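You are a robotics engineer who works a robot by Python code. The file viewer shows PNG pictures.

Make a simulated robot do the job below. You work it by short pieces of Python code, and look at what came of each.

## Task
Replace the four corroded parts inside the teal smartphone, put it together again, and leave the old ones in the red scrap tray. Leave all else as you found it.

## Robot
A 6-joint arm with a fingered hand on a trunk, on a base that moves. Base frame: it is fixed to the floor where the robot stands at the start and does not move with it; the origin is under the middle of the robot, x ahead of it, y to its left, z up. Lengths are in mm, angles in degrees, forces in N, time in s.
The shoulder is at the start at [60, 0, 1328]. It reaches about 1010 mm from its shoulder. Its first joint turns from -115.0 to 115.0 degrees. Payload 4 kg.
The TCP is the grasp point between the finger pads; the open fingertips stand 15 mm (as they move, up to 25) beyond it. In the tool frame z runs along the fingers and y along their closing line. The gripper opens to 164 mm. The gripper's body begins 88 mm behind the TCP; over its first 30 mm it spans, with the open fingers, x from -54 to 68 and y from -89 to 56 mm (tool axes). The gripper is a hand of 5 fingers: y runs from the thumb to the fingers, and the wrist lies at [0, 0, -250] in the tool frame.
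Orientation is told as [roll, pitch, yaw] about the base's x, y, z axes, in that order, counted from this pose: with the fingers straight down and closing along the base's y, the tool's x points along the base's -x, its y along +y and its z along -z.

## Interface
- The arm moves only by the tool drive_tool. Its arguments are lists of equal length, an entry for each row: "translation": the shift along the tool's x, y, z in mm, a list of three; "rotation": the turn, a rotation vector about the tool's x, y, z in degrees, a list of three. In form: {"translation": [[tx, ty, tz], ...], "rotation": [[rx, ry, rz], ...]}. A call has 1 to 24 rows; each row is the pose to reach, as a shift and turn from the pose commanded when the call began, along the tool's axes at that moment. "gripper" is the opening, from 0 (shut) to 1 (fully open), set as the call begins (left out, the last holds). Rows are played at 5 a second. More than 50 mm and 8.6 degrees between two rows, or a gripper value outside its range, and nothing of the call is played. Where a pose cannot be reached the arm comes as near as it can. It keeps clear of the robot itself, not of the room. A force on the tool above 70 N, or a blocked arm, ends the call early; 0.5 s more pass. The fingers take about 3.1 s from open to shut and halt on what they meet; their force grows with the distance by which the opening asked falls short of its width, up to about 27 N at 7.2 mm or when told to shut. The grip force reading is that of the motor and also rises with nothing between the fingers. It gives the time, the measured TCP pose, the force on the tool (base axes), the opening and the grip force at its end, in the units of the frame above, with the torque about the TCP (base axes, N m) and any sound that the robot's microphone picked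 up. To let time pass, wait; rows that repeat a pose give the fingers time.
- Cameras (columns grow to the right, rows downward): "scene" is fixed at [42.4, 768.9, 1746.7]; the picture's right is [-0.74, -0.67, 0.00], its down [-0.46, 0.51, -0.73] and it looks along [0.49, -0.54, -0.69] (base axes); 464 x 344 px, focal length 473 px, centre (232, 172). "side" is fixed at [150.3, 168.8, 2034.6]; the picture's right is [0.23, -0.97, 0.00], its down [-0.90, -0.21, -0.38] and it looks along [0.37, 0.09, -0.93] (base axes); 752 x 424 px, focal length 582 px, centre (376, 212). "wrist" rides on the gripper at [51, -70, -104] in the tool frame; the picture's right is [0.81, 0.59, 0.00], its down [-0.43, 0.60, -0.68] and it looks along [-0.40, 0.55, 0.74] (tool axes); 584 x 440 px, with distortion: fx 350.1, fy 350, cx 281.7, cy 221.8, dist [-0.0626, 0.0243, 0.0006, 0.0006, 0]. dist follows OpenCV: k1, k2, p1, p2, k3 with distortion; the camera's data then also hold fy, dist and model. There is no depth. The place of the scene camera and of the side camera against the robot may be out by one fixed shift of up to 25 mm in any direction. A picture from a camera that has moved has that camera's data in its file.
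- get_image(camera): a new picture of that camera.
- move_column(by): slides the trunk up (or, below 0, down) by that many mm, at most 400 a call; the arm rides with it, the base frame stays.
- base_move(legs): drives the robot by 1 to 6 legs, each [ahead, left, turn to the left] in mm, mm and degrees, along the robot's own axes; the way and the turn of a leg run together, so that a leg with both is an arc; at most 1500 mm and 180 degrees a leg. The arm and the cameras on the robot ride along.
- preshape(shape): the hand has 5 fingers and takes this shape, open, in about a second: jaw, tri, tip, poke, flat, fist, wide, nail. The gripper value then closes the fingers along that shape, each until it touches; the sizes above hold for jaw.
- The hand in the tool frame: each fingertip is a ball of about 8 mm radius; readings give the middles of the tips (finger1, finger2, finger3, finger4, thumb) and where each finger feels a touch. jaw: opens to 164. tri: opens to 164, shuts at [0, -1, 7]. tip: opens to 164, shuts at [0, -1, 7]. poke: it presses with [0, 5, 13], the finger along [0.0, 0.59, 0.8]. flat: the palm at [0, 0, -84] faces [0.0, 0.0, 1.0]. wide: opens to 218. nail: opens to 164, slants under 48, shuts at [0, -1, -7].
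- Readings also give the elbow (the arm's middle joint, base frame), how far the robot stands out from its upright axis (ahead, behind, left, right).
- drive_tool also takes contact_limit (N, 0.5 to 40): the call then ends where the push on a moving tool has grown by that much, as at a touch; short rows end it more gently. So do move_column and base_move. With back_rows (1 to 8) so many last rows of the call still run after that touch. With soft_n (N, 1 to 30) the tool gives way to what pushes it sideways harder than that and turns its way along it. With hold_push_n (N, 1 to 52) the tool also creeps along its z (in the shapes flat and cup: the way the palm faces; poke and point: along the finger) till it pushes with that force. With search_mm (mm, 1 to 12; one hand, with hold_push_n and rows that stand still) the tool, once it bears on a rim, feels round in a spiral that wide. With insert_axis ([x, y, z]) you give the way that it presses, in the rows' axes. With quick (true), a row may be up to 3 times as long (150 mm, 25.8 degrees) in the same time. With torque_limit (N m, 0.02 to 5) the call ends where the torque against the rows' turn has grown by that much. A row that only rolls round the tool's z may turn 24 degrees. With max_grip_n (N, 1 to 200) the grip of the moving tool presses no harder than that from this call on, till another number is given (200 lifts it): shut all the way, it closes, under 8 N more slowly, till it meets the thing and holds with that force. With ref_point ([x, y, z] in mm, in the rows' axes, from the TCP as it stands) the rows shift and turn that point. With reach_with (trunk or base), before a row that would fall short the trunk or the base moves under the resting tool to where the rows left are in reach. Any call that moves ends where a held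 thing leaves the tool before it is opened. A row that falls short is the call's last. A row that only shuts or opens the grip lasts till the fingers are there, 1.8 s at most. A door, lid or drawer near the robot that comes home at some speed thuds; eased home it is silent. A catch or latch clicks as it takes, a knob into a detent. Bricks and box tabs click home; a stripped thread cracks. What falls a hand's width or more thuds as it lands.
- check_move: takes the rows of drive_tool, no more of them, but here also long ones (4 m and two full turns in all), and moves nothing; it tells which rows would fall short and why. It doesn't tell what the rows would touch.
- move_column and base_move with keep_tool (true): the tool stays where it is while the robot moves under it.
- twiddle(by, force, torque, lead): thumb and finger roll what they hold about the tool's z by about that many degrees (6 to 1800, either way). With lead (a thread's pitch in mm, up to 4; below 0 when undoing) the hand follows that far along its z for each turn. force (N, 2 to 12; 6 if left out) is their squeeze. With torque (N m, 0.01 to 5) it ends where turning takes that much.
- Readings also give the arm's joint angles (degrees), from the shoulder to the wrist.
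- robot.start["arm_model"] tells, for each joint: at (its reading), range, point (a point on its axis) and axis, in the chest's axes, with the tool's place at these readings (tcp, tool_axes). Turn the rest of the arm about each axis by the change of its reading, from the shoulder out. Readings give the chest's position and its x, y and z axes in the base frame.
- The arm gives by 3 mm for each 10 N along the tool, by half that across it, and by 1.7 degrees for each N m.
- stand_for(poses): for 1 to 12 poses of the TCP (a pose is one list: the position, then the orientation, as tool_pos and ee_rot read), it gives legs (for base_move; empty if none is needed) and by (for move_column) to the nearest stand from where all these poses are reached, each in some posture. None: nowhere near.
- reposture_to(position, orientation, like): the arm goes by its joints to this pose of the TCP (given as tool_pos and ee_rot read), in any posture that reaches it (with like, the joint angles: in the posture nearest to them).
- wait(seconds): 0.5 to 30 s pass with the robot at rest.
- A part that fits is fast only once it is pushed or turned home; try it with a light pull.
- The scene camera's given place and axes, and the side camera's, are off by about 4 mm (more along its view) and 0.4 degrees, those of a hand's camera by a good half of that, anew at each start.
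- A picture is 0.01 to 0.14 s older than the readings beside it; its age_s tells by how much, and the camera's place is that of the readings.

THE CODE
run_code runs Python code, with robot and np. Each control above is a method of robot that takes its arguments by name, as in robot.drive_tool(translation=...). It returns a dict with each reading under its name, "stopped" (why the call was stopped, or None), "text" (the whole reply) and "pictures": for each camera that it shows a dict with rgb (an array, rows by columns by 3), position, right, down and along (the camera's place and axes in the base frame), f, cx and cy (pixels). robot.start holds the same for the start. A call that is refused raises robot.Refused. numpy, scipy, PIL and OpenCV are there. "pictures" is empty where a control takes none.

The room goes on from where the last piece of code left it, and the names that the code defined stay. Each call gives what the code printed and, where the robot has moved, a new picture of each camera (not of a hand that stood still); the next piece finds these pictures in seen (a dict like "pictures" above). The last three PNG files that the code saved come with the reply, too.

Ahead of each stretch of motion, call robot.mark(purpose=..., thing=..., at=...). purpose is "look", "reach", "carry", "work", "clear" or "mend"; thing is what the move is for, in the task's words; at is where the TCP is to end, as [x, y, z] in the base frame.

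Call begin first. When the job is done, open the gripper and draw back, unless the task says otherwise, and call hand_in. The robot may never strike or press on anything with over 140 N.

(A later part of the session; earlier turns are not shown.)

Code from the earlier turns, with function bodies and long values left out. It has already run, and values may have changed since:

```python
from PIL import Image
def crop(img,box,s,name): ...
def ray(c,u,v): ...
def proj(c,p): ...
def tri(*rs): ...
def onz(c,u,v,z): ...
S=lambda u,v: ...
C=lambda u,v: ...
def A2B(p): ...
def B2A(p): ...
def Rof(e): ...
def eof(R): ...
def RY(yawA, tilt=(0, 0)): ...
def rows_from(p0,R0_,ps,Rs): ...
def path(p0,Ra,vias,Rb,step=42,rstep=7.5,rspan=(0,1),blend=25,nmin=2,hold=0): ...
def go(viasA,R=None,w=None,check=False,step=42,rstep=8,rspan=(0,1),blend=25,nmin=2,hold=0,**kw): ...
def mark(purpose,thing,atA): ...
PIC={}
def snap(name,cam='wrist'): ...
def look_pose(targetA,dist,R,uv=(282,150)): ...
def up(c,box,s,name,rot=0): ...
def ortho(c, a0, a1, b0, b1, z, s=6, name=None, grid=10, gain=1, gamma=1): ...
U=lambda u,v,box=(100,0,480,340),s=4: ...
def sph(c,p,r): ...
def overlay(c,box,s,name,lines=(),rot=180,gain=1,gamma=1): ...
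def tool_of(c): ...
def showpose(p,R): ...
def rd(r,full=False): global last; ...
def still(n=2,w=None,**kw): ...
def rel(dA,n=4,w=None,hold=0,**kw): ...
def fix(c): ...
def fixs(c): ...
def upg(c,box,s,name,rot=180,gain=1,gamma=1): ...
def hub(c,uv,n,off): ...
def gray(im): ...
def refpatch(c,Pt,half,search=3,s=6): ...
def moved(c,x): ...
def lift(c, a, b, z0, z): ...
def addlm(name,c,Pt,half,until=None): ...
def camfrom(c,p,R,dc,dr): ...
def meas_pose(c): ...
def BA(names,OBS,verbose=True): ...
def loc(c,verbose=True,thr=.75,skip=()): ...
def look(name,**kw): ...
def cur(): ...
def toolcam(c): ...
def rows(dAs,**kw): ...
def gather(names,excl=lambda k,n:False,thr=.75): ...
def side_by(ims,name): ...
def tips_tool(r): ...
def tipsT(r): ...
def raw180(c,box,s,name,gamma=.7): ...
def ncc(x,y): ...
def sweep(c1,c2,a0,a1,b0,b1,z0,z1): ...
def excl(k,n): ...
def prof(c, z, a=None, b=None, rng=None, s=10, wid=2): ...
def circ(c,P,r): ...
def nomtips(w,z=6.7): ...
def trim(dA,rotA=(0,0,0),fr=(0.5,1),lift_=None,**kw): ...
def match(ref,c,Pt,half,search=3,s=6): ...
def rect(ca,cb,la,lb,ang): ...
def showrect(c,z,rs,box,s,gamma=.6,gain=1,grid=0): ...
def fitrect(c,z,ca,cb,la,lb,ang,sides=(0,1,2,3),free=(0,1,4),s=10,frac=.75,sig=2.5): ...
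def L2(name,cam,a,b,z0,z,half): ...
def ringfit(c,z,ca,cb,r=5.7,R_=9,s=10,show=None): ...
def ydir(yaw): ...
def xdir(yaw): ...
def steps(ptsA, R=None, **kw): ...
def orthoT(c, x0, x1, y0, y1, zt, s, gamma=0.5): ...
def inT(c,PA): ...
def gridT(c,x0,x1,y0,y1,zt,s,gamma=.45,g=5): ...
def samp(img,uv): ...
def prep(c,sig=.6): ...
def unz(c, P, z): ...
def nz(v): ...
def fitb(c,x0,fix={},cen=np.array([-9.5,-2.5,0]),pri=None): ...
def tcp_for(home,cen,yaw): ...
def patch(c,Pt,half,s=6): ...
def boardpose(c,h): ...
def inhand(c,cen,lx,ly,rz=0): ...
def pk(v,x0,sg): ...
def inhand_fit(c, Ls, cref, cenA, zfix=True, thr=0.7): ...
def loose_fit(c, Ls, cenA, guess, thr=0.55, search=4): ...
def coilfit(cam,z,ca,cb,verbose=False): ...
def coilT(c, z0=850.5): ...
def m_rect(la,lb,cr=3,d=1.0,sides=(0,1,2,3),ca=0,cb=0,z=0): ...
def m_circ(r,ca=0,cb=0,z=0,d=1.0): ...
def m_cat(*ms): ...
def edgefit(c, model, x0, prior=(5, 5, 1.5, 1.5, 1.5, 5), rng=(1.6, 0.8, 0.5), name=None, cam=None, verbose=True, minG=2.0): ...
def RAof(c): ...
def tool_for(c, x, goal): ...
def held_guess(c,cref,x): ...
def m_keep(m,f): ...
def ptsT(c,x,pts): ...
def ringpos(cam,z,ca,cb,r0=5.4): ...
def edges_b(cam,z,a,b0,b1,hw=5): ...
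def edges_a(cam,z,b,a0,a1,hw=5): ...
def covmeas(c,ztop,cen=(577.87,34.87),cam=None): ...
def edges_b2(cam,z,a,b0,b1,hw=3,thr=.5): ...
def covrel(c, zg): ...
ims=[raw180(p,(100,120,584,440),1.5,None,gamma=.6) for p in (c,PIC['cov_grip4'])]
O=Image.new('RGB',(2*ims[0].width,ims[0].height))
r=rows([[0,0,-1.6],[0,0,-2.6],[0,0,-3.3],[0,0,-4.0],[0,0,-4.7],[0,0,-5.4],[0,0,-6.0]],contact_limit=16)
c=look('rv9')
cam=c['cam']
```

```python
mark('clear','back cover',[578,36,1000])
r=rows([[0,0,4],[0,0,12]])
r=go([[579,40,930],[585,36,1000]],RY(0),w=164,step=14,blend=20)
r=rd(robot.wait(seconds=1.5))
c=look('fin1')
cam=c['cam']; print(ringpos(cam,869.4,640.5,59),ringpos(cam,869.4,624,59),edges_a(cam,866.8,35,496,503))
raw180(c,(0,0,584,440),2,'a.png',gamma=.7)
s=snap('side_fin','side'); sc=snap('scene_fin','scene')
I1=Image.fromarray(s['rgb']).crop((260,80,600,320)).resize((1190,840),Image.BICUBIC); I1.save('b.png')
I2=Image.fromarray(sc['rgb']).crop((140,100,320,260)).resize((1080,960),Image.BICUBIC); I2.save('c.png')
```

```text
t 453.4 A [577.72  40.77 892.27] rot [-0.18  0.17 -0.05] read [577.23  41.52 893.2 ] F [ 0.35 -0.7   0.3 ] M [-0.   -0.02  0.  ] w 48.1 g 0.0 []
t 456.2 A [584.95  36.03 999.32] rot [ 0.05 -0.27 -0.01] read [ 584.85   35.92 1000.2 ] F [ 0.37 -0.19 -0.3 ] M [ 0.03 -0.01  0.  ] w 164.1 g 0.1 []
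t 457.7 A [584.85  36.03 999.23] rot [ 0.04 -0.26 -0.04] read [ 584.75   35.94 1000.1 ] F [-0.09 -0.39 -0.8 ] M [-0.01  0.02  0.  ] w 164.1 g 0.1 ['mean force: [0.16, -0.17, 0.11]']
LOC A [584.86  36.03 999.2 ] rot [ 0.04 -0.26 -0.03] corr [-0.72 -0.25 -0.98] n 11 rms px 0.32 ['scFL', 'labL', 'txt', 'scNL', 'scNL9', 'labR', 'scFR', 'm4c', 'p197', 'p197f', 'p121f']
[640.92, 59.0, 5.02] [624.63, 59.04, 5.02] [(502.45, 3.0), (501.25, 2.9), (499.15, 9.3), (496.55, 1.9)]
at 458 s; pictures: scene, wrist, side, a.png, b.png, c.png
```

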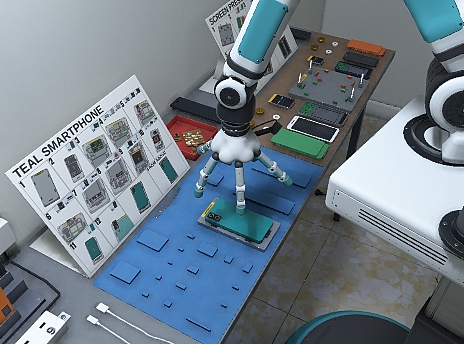

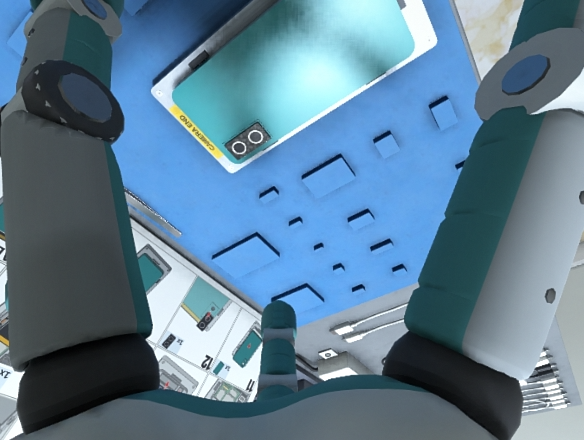

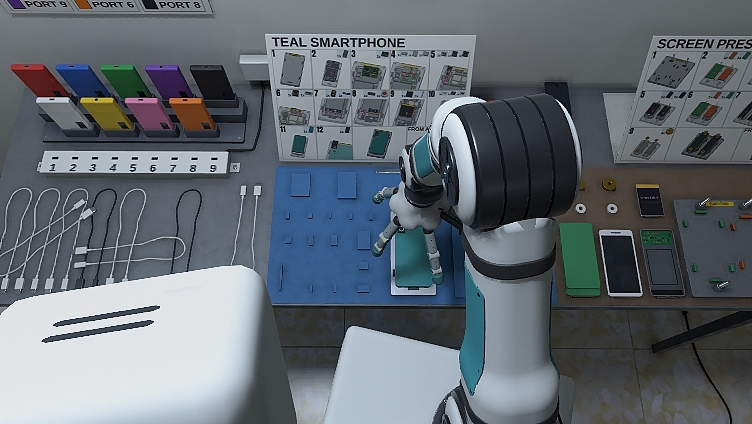

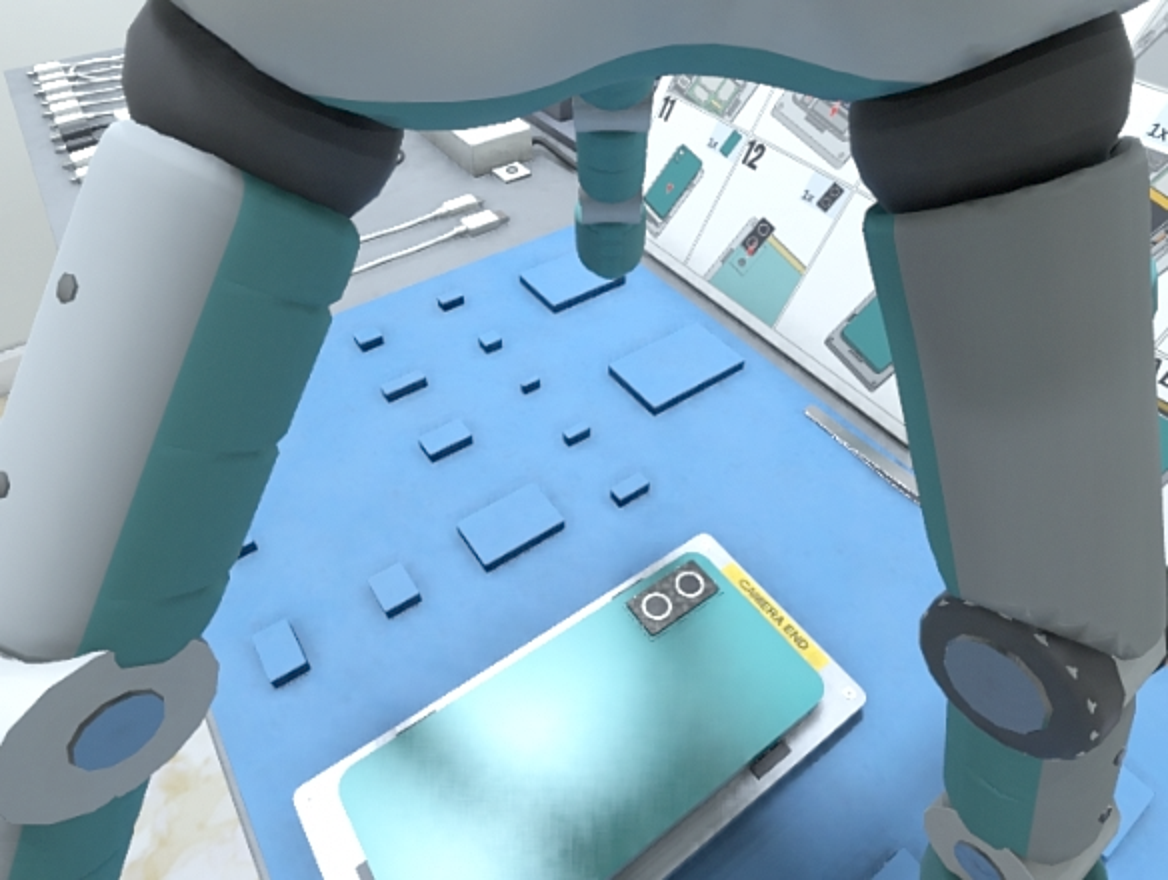

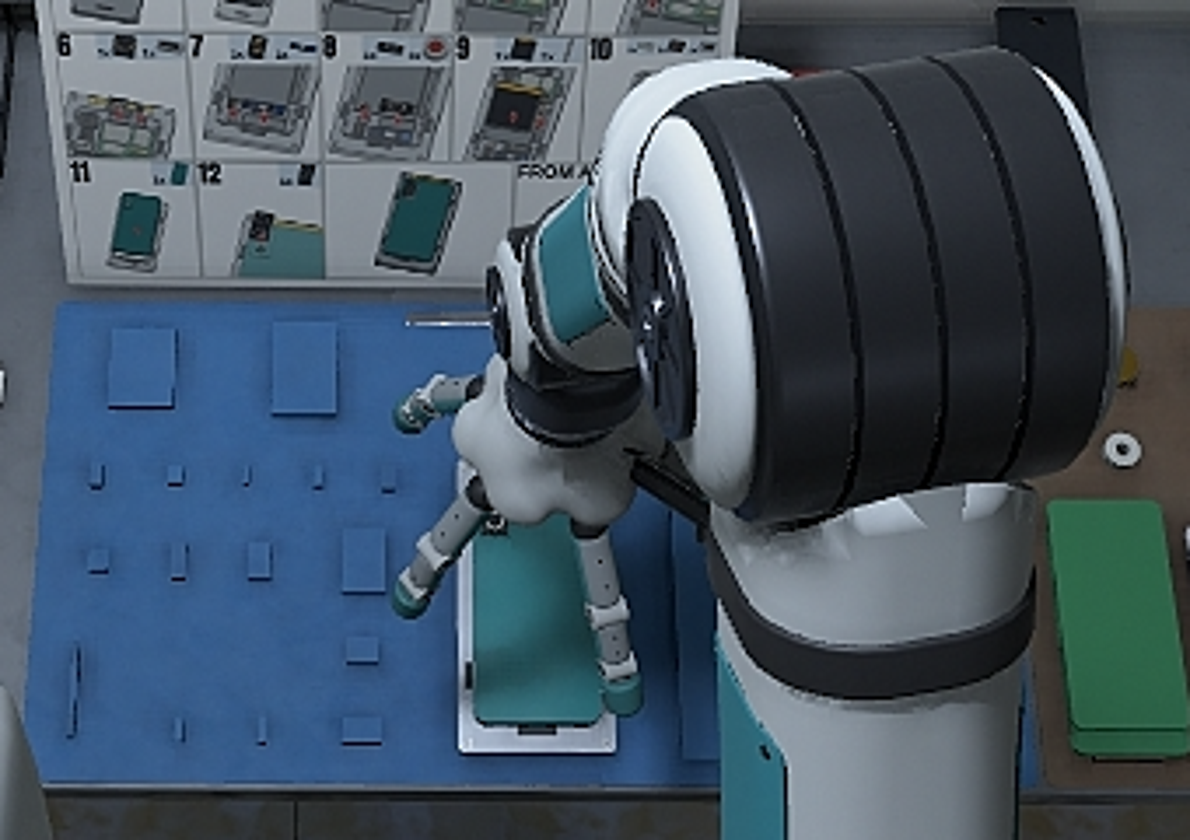

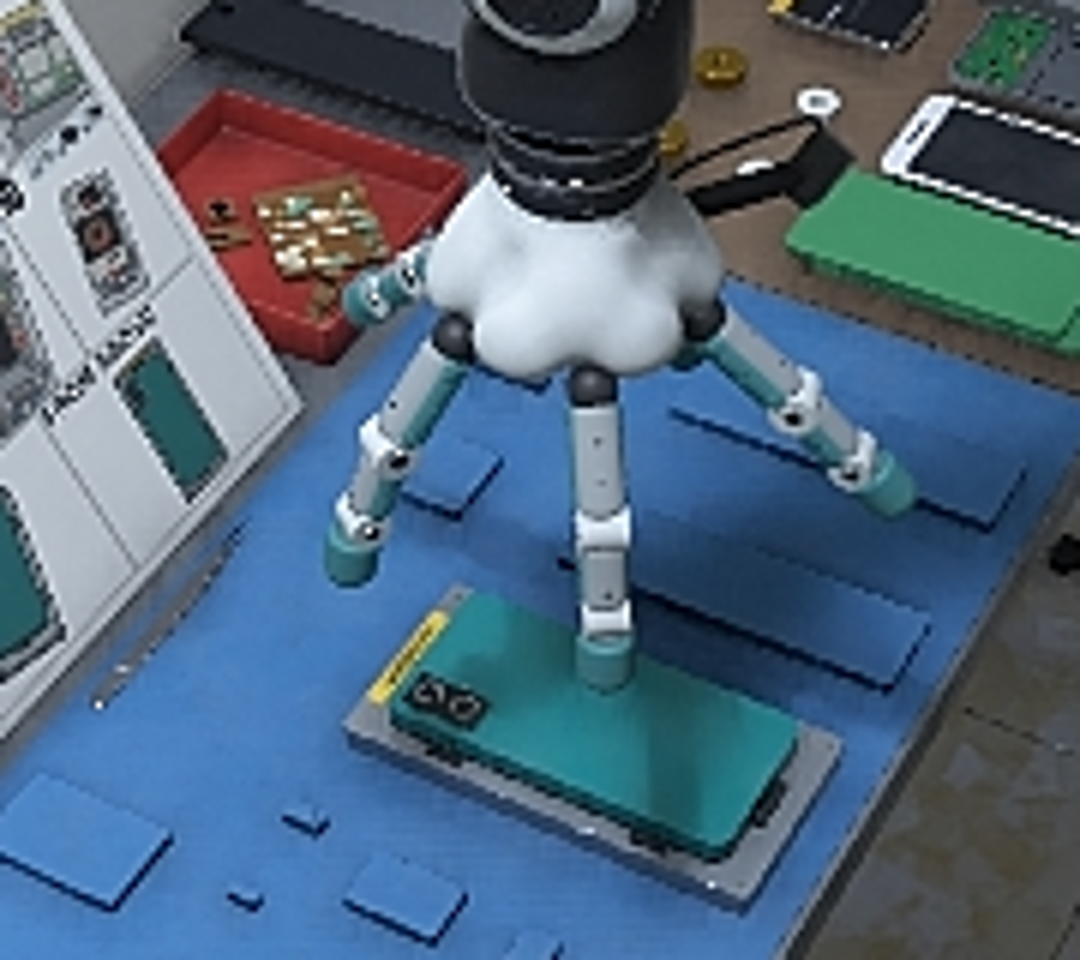

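```python
a=robot.start['pictures']['scene']['rgb']; b=PIC['scene_fin']['rgb']
O=Image.new('RGB',(2*928,688)); O.paste(Image.fromarray(a).resize((928,688),Image.BICUBIC),(0,0)); O.paste(Image.fromarray(b).resize((928,688),Image.BICUBIC),(928,0)); O.save('a.png')
a=robot.start['pictures']['side']['rgb']; b=PIC['side_fin']['rgb']
O=Image.new('RGB',(1504,2*620)); O.paste(Image.fromarray(a[10:320]).resize((1504,620),Image.BICUBIC),(0,0)); O.paste(Image.fromarray(b[10:320]).resize((1504,620),Image.BICUBIC),(0,620)); O.save('b.png')
```

```text
at 458 s; pictures: a.png, b.png
```

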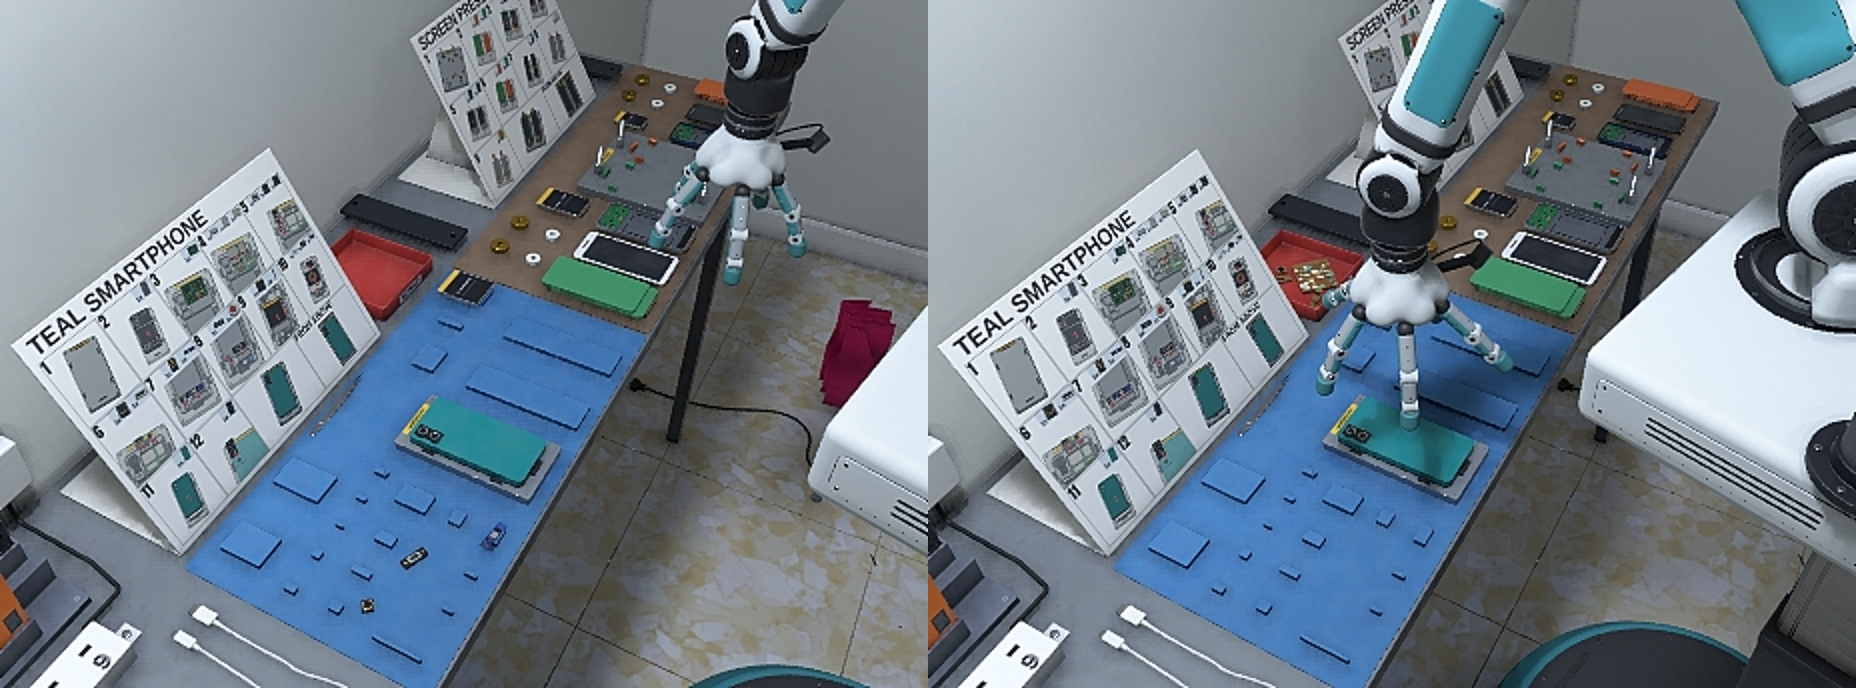

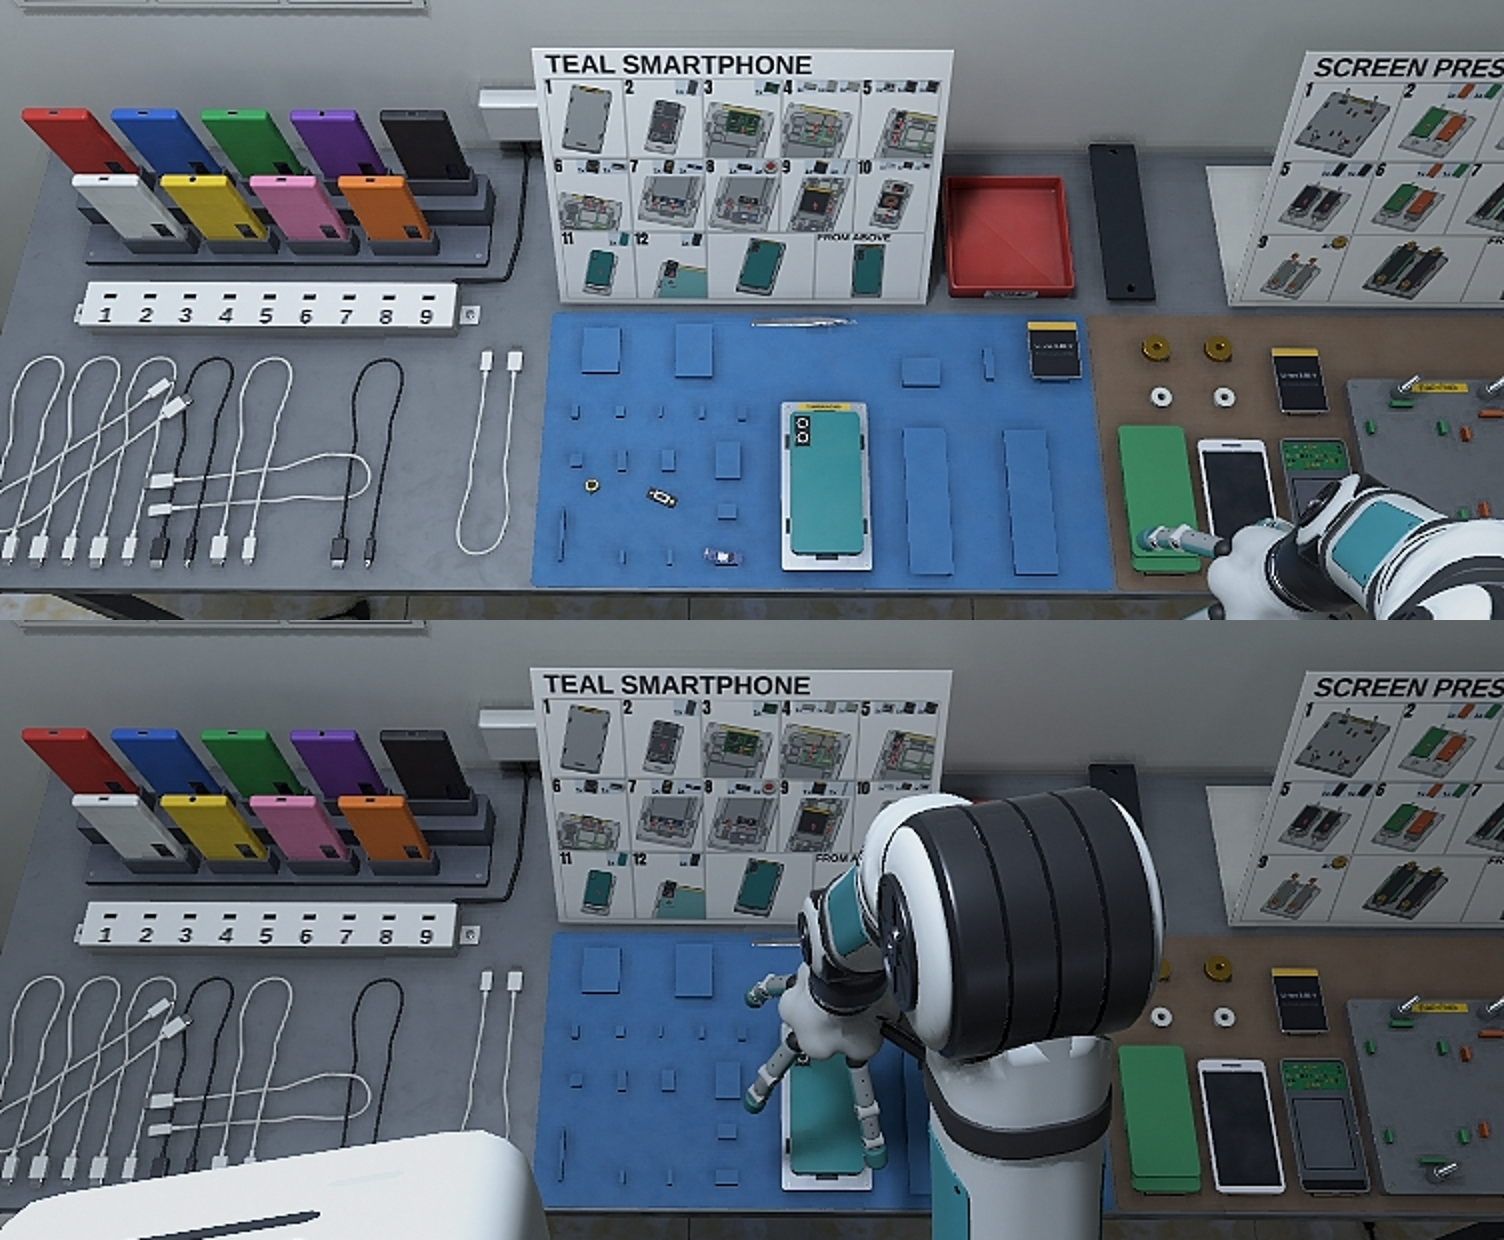

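Request:
hand_in()

```text
Handed in.
```

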